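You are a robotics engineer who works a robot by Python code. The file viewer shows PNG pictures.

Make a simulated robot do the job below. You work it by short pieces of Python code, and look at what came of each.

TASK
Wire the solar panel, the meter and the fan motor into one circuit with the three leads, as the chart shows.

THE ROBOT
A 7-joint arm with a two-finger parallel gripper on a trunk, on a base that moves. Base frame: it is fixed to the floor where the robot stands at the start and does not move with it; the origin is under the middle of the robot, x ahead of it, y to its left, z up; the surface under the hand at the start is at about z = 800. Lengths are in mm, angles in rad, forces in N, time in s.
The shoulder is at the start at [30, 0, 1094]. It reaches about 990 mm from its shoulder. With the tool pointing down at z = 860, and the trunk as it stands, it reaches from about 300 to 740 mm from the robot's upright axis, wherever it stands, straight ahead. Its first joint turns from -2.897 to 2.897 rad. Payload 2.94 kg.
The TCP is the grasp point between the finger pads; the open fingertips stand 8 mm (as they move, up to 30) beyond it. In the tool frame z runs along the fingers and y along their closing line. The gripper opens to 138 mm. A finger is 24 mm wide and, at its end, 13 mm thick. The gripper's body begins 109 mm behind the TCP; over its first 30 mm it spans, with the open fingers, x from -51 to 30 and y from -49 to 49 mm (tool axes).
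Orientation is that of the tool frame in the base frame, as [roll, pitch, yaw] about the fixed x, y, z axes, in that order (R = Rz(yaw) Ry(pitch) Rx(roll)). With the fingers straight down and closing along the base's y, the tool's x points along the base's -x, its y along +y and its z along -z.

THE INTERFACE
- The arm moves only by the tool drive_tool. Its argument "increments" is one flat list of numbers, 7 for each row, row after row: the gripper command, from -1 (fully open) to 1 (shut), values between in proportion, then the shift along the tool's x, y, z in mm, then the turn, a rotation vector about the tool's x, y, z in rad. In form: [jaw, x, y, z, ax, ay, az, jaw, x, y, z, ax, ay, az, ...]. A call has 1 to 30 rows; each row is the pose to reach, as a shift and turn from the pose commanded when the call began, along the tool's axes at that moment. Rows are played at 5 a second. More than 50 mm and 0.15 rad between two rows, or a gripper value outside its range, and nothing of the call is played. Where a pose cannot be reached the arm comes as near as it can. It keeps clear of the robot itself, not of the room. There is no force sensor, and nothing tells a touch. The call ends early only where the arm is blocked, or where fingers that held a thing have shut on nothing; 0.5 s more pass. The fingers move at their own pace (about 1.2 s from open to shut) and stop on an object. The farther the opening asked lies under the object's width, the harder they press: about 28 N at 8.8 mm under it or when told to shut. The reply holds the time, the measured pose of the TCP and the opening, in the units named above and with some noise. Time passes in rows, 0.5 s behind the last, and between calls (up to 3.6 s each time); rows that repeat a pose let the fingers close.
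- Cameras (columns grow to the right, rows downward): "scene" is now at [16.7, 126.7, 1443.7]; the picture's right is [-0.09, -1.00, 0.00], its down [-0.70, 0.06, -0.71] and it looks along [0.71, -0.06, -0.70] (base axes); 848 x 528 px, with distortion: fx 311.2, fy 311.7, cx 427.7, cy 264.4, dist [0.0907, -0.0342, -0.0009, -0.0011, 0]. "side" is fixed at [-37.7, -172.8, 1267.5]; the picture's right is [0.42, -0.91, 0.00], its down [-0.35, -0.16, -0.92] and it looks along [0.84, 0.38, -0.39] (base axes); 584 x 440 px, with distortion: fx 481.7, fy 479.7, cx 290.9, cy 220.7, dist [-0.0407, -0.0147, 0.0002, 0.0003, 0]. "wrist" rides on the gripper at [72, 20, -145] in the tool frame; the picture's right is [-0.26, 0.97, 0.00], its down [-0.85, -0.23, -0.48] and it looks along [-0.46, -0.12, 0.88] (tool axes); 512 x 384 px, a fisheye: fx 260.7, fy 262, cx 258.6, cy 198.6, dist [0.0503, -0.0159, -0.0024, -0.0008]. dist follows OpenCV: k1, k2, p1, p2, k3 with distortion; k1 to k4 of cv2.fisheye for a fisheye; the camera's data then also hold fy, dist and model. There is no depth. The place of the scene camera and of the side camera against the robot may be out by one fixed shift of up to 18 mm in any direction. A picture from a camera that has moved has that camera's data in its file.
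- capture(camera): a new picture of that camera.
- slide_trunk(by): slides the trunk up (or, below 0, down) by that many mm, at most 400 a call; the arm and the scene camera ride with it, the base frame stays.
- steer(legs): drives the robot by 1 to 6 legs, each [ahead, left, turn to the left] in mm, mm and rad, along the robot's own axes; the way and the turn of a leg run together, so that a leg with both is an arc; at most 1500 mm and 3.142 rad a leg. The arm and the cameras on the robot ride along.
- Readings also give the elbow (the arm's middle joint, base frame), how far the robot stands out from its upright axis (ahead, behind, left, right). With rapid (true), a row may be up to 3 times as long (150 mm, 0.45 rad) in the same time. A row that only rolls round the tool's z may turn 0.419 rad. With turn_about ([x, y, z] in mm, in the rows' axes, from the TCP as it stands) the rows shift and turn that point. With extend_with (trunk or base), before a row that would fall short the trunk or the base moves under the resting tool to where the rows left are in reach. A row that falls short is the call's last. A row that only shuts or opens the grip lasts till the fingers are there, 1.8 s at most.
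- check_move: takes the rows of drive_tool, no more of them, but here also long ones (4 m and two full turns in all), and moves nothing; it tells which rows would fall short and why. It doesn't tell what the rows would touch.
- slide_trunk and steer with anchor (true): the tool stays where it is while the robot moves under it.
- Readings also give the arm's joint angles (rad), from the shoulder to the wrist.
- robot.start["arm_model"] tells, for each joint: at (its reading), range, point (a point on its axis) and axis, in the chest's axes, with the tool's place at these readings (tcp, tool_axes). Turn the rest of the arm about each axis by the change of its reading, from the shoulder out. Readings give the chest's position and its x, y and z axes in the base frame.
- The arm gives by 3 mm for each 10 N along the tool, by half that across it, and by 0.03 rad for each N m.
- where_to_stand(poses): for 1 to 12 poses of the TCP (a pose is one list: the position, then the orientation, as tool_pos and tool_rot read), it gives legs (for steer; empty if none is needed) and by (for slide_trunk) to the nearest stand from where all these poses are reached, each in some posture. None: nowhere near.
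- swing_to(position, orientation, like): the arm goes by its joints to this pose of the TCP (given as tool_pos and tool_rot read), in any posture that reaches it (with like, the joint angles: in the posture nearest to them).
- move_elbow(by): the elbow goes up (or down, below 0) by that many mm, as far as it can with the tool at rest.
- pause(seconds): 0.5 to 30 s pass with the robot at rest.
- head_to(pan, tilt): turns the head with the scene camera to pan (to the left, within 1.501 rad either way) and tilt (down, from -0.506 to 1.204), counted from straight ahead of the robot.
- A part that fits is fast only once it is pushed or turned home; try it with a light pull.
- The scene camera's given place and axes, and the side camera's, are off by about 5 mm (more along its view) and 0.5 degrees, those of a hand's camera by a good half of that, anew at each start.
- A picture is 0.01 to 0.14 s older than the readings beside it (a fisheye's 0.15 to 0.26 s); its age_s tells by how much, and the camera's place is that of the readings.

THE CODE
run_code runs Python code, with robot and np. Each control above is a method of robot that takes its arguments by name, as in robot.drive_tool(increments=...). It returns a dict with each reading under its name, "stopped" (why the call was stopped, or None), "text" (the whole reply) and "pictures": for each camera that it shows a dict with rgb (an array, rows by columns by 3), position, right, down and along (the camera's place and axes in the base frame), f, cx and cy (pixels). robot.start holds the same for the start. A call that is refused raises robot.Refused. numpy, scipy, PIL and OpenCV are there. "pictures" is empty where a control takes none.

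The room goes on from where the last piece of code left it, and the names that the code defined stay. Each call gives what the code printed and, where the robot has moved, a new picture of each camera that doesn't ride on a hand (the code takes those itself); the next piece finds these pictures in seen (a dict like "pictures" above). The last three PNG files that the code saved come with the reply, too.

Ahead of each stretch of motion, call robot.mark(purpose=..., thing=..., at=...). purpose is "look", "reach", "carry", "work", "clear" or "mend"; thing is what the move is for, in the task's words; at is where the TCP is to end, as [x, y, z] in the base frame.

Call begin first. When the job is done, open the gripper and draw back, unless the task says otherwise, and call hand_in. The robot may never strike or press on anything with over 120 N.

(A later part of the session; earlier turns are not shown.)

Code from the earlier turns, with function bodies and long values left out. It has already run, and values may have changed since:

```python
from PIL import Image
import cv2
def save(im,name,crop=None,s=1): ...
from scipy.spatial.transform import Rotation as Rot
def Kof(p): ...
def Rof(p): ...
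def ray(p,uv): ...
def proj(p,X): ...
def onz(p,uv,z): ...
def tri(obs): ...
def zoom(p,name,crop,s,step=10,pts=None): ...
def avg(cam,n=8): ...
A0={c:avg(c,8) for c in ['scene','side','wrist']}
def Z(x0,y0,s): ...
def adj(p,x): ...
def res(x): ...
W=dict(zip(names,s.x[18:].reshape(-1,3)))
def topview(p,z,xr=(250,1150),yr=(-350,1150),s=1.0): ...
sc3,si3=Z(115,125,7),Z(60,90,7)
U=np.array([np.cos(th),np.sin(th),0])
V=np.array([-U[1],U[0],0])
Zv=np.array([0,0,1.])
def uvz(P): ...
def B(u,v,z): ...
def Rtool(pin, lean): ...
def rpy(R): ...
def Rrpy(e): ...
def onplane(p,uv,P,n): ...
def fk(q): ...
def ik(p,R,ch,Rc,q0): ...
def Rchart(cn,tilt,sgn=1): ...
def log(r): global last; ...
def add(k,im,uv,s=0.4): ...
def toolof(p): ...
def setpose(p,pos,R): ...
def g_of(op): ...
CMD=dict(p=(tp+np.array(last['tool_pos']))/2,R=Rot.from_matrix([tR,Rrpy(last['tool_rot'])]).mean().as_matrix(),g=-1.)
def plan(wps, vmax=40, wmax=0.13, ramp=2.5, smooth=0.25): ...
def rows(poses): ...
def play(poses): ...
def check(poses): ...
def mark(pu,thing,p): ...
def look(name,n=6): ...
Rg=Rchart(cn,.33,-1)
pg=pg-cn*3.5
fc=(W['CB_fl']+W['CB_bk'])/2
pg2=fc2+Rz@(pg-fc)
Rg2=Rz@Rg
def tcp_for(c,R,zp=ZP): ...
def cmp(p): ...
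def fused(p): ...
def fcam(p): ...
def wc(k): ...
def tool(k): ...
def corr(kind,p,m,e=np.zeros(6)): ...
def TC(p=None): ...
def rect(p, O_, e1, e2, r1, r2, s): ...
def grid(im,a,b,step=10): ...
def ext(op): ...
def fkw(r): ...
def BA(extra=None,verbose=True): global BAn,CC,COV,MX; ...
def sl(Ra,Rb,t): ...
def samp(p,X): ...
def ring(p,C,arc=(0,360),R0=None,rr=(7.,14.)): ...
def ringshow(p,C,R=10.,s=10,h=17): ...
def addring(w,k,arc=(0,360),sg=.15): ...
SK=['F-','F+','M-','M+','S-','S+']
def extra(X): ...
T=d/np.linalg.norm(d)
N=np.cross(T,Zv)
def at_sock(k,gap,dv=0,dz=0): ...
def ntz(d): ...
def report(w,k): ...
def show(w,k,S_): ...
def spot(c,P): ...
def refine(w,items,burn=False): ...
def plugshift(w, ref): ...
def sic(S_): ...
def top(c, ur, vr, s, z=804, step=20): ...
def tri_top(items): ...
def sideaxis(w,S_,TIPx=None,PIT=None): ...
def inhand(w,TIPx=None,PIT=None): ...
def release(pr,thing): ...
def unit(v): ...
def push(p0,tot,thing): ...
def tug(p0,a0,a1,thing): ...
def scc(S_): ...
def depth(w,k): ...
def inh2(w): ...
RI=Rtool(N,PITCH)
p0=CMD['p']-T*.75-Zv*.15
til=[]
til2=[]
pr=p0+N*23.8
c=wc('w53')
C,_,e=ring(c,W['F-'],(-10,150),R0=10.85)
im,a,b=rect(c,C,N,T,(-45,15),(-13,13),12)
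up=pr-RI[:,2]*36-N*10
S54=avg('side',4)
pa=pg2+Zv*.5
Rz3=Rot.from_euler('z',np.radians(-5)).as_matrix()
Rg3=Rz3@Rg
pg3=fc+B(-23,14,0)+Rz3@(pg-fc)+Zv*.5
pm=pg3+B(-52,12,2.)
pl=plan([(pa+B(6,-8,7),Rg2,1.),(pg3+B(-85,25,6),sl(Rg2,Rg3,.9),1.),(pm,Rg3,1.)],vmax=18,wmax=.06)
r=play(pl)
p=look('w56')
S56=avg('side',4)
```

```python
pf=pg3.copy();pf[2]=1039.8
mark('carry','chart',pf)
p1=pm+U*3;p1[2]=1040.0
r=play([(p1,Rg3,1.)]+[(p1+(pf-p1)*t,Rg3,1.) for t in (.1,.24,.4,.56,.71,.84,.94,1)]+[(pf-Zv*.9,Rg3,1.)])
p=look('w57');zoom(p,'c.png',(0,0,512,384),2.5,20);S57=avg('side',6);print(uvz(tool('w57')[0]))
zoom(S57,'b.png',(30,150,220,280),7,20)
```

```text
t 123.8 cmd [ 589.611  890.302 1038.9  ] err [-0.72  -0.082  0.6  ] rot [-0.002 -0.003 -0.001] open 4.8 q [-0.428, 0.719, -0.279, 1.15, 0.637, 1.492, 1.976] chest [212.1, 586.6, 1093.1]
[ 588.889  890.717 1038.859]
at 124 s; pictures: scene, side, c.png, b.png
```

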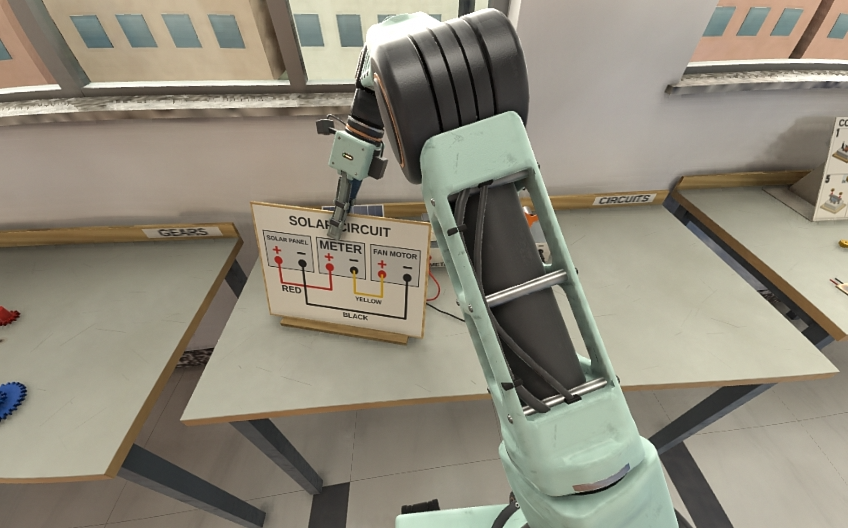

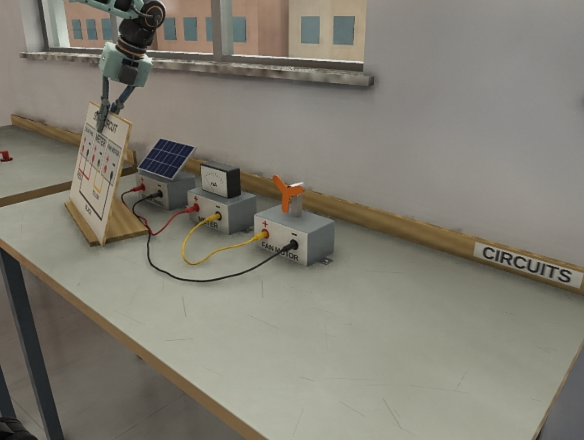

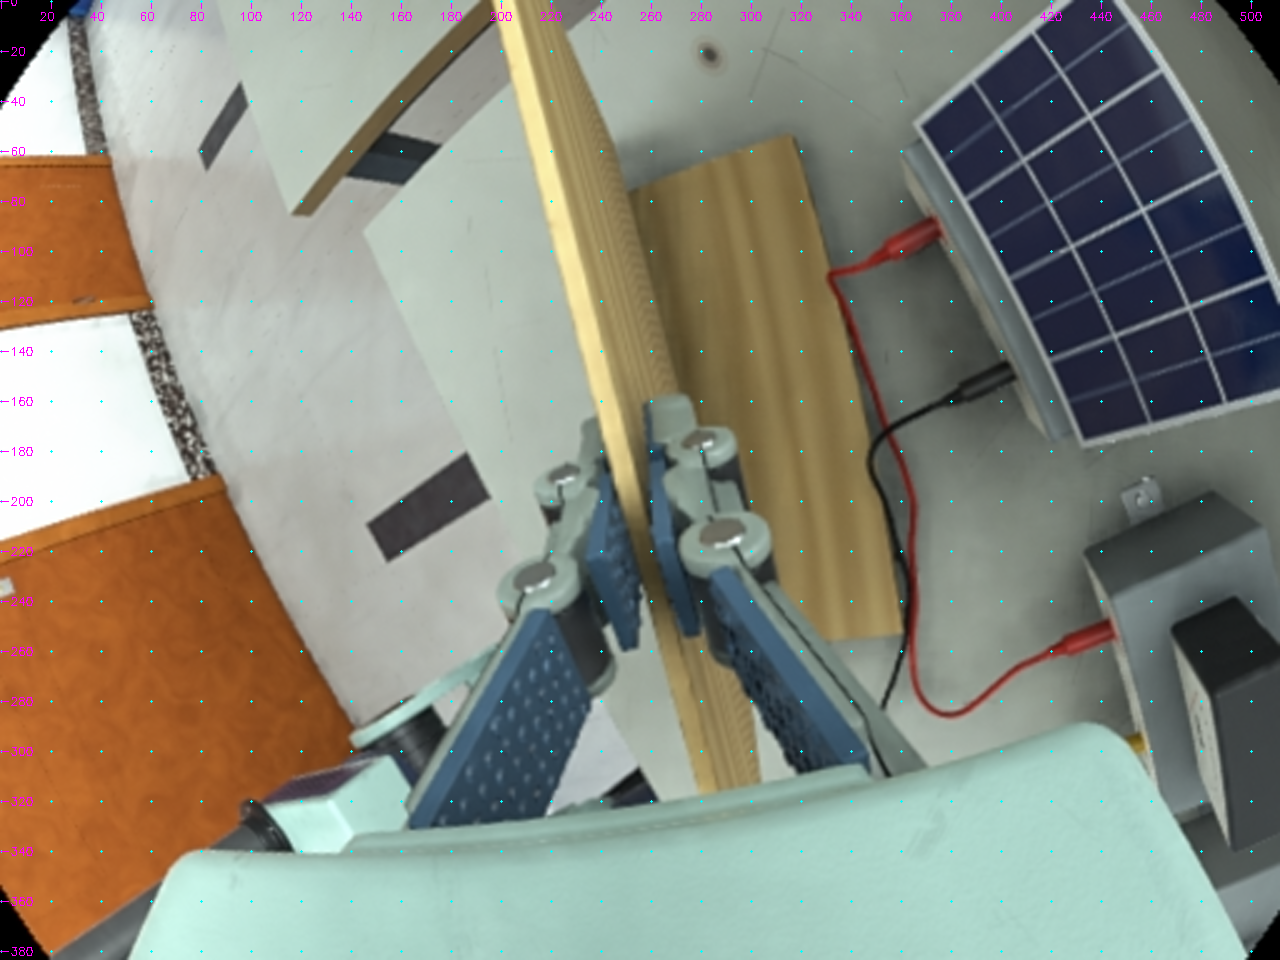

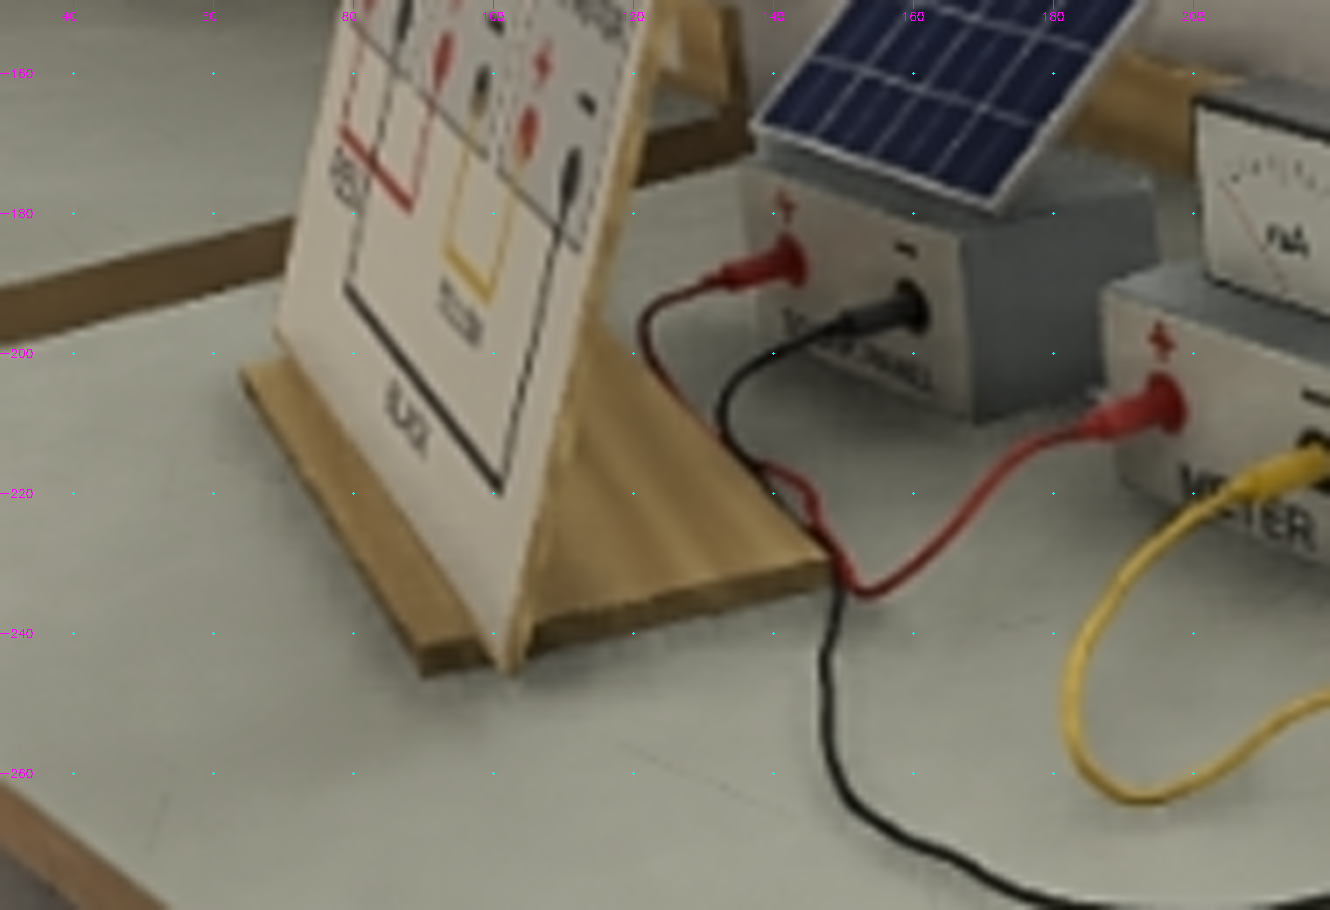

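```python
pe=B(470,740,1190);Re=sl(Rg3,Rtool(-V,0.),1.)
mark('clear','chart',pe)
pc_=CMD['p'].copy()
r=play([(pc_,Rg3,g_of(40))])
pl=plan([(pc_-Rg3[:,2]*100,Rg3,g_of(45)),(pe,Re,-1.)],vmax=30)
r=play(pl)
SF=avg('side',6);SCF=avg('scene',6);p=look('w58')
Image.fromarray(np.hstack([zoom(A0['side'],None,(55,90,175,255),5,20),zoom(SF,None,(55,90,345,255),5,20)[:,:1250]])).save('a.png')
zoom(SF,'b.png',(100,160,320,290),7,20);zoom(p,'c.png',(0,0,512,384),2.5,40)
z=Z(30,150,7)
for a0,a1 in [(si3(78,794),z(240,371)),(si3(357,1056),z(421,650)),(si3(737,953),z(831,554))]:
    print(uvz(onz(CC['si'],a1,809)-onz(CC['si'],a0,809)))
for k in SK:
    u,v=proj(CC['si'],W[k]-N*20).astype(int);f=lambda S:cv2.cvtColor(S['rgb'][v-5:v+6,u-7:u+7].astype(np.float32),cv2.COLOR_RGB2GRAY)
    M=np.eye(2,3,dtype=np.float32);cv2.findTransformECC(f(S54),f(SF),M,cv2.MOTION_TRANSLATION,(3,50,1e-4),None,1);print(k,M[:,2])
```

```text
t 124.5 cmd [ 589.611  890.302 1038.9  ] err [-0.624 -0.054  0.6  ] rot [-0.002 -0.003 -0.001] open 39.9 q [-0.426, 0.721, -0.279, 1.148, 0.637, 1.492, 1.976] chest [211.9, 586.6, 1093.1]
t 127.5 cmd [ 470.  740. 1190.] err [-0.387  0.302 -0.1  ] rot [ 0.002 -0.006  0.003] open 137.7 q [-0.602, 0.093, -0.34, 1.546, 0.031, 1.503, 1.824] chest [211.9, 586.7, 1093.1]
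[-10.57   17.194   0.   ]
[-35.545  24.886   0.   ]
[-35.707  14.149   0.   ]
F- [ 0.016 -0.027]
F+ [-0.027  0.09 ]
M- [0.026 0.013]
M+ [-0.098  0.031]
S- [ 0.004 -0.072]
S+ [-0.198 -0.021]
at 128 s; pictures: scene, side, a.png, b.png, c.png
```

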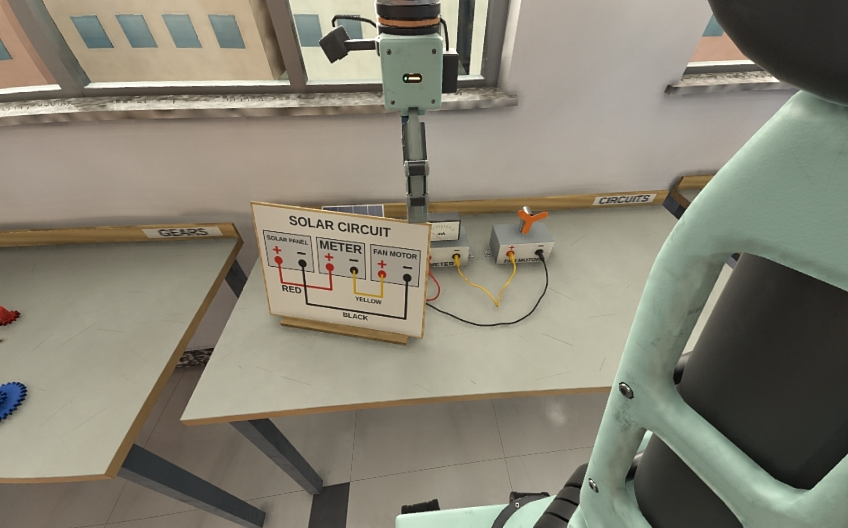

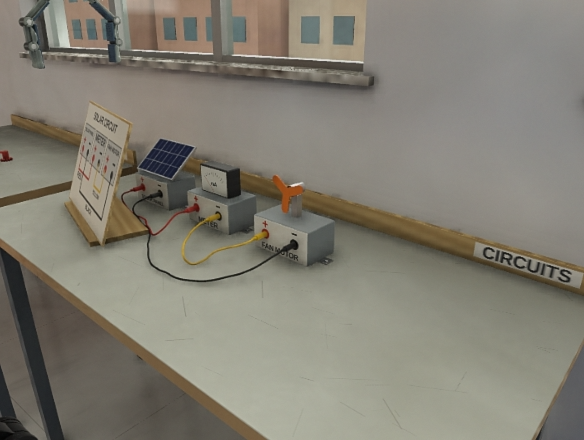

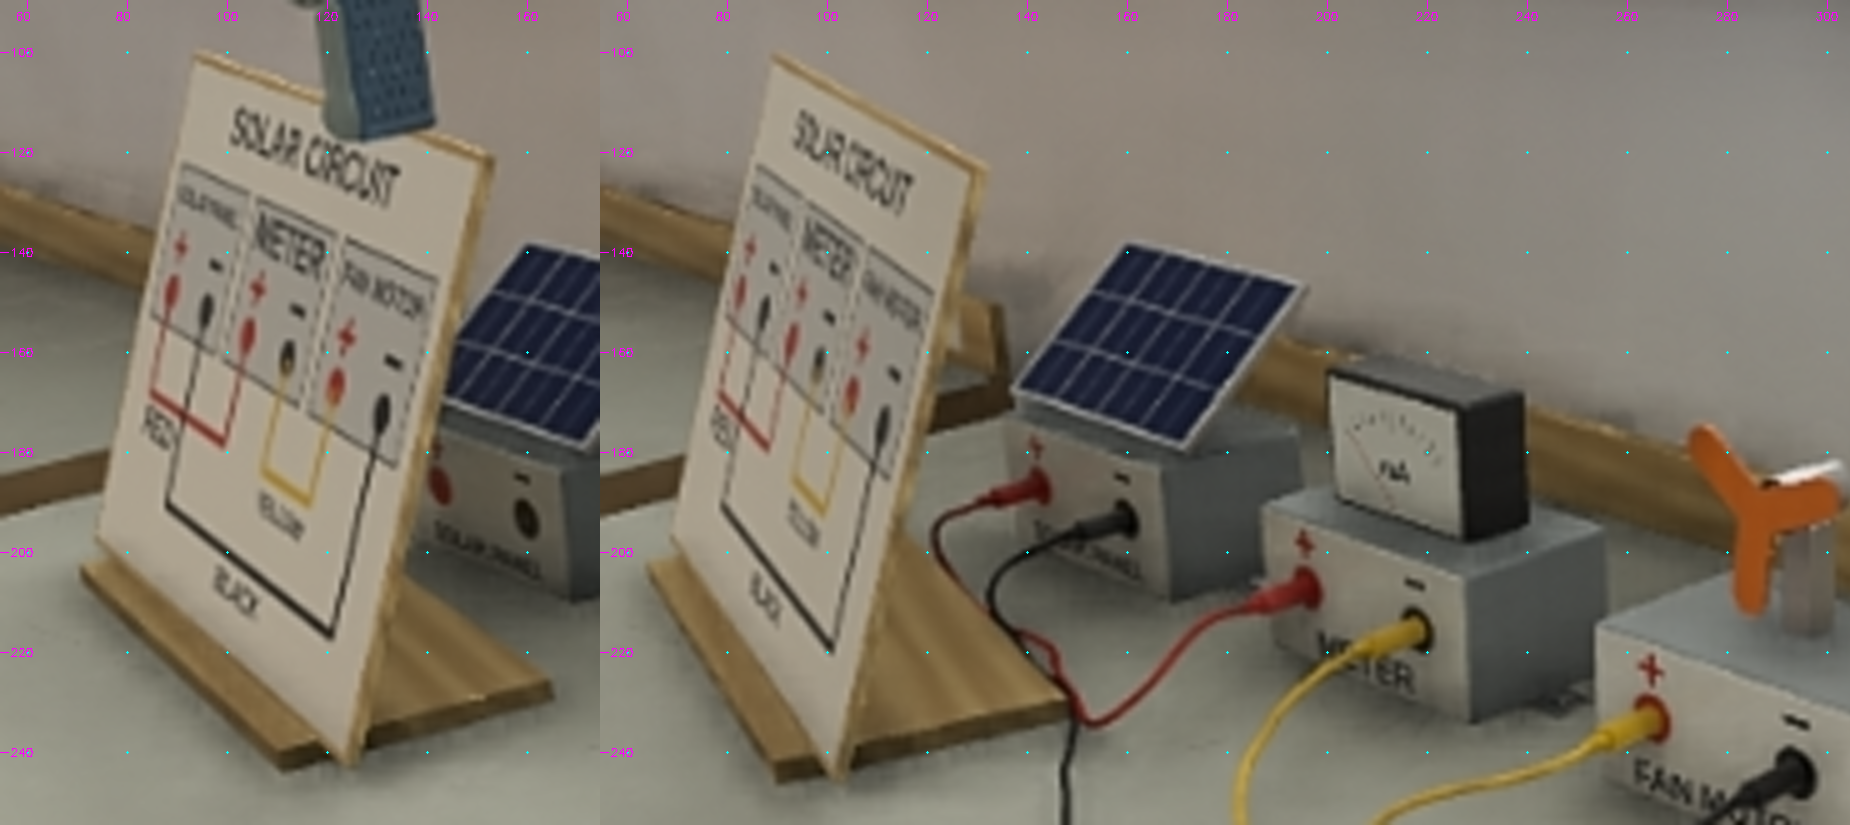

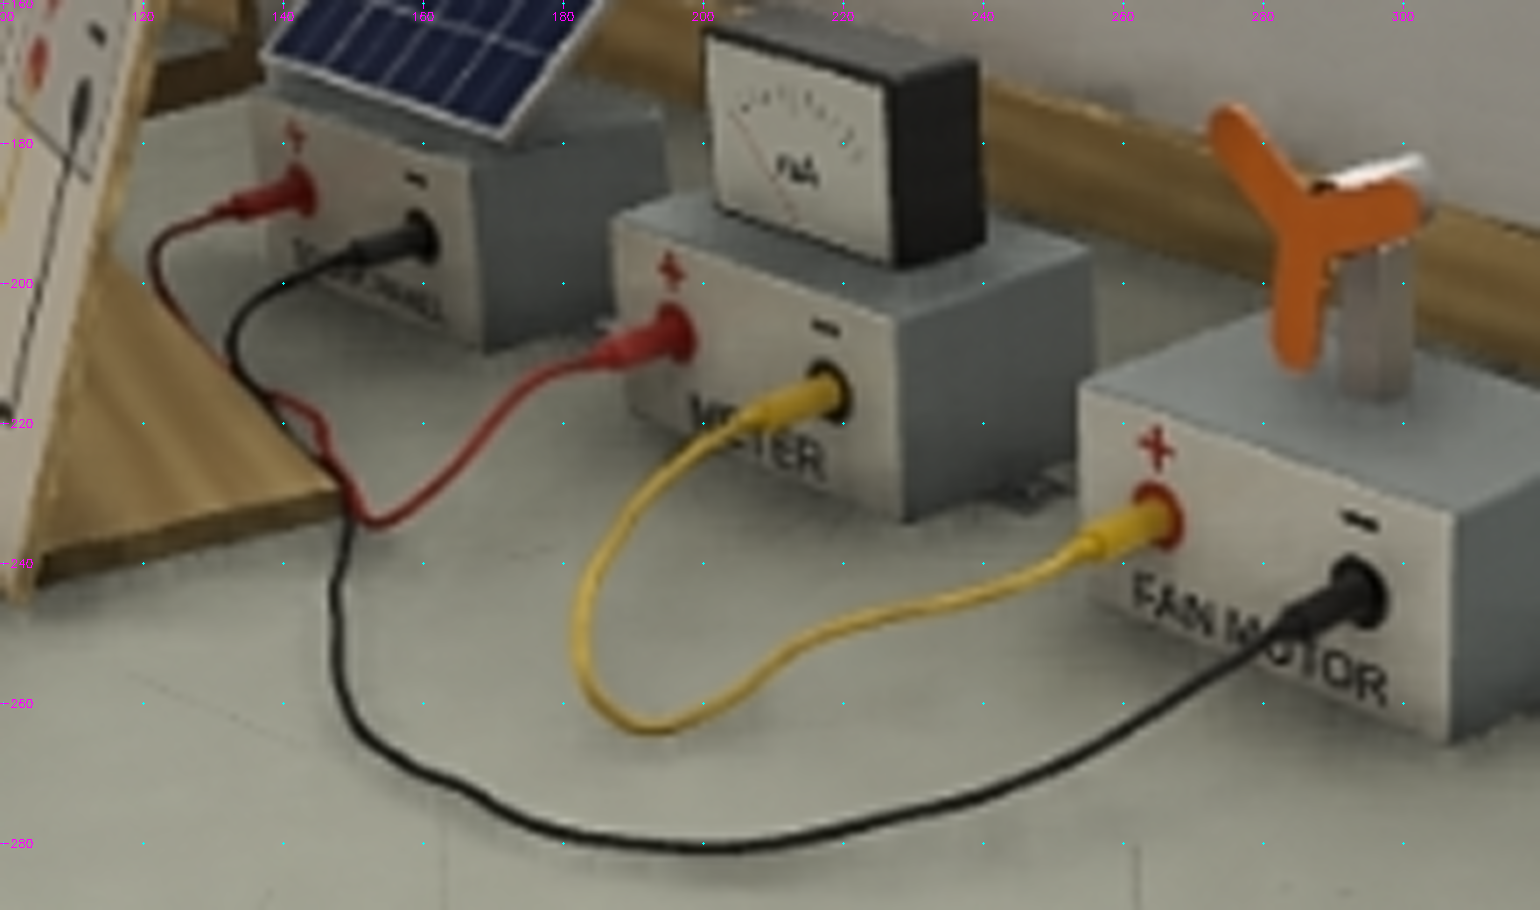

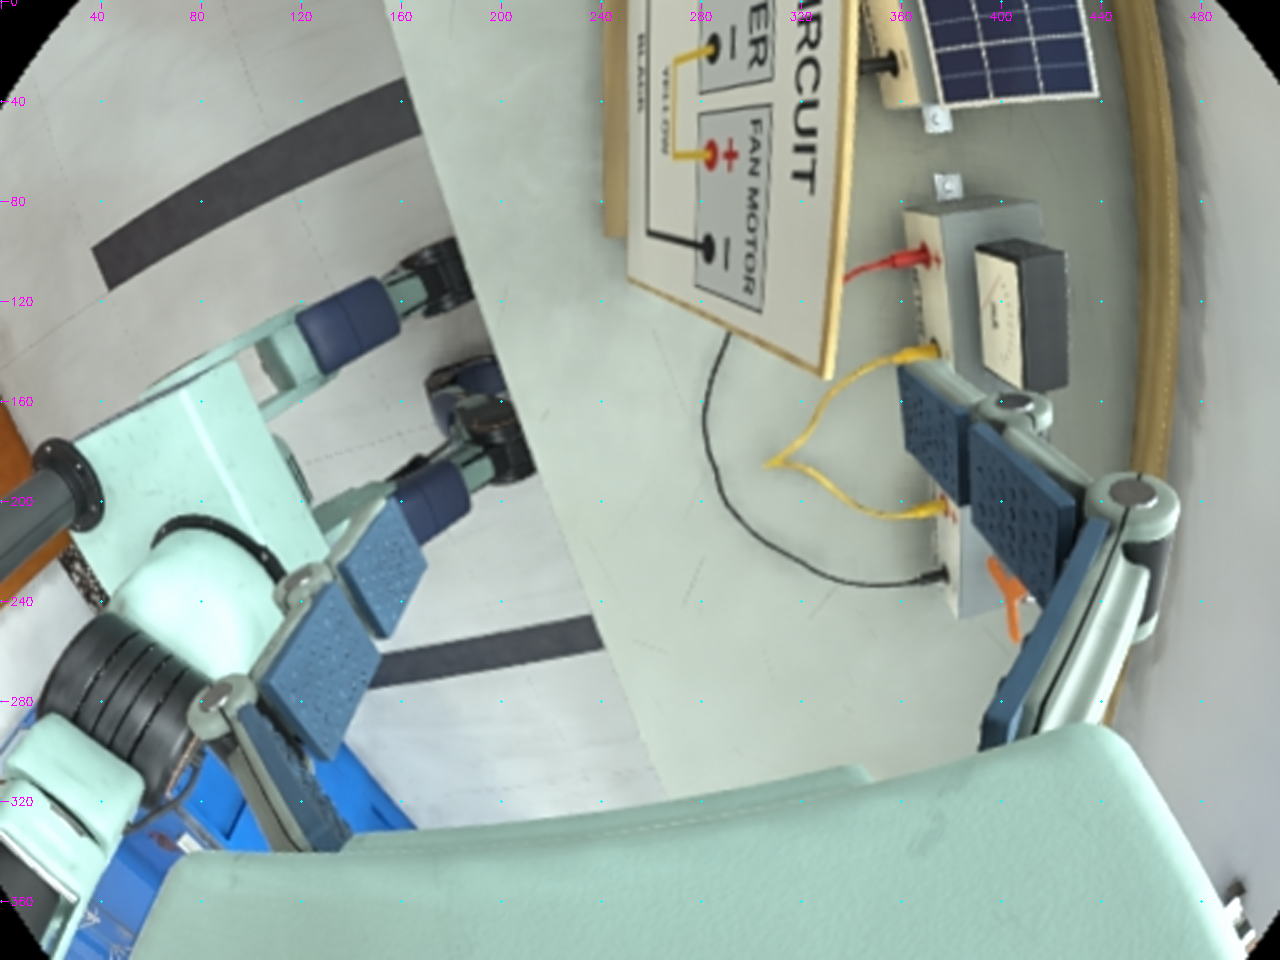

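Request:
hand_in()

```text
Handed in.
```

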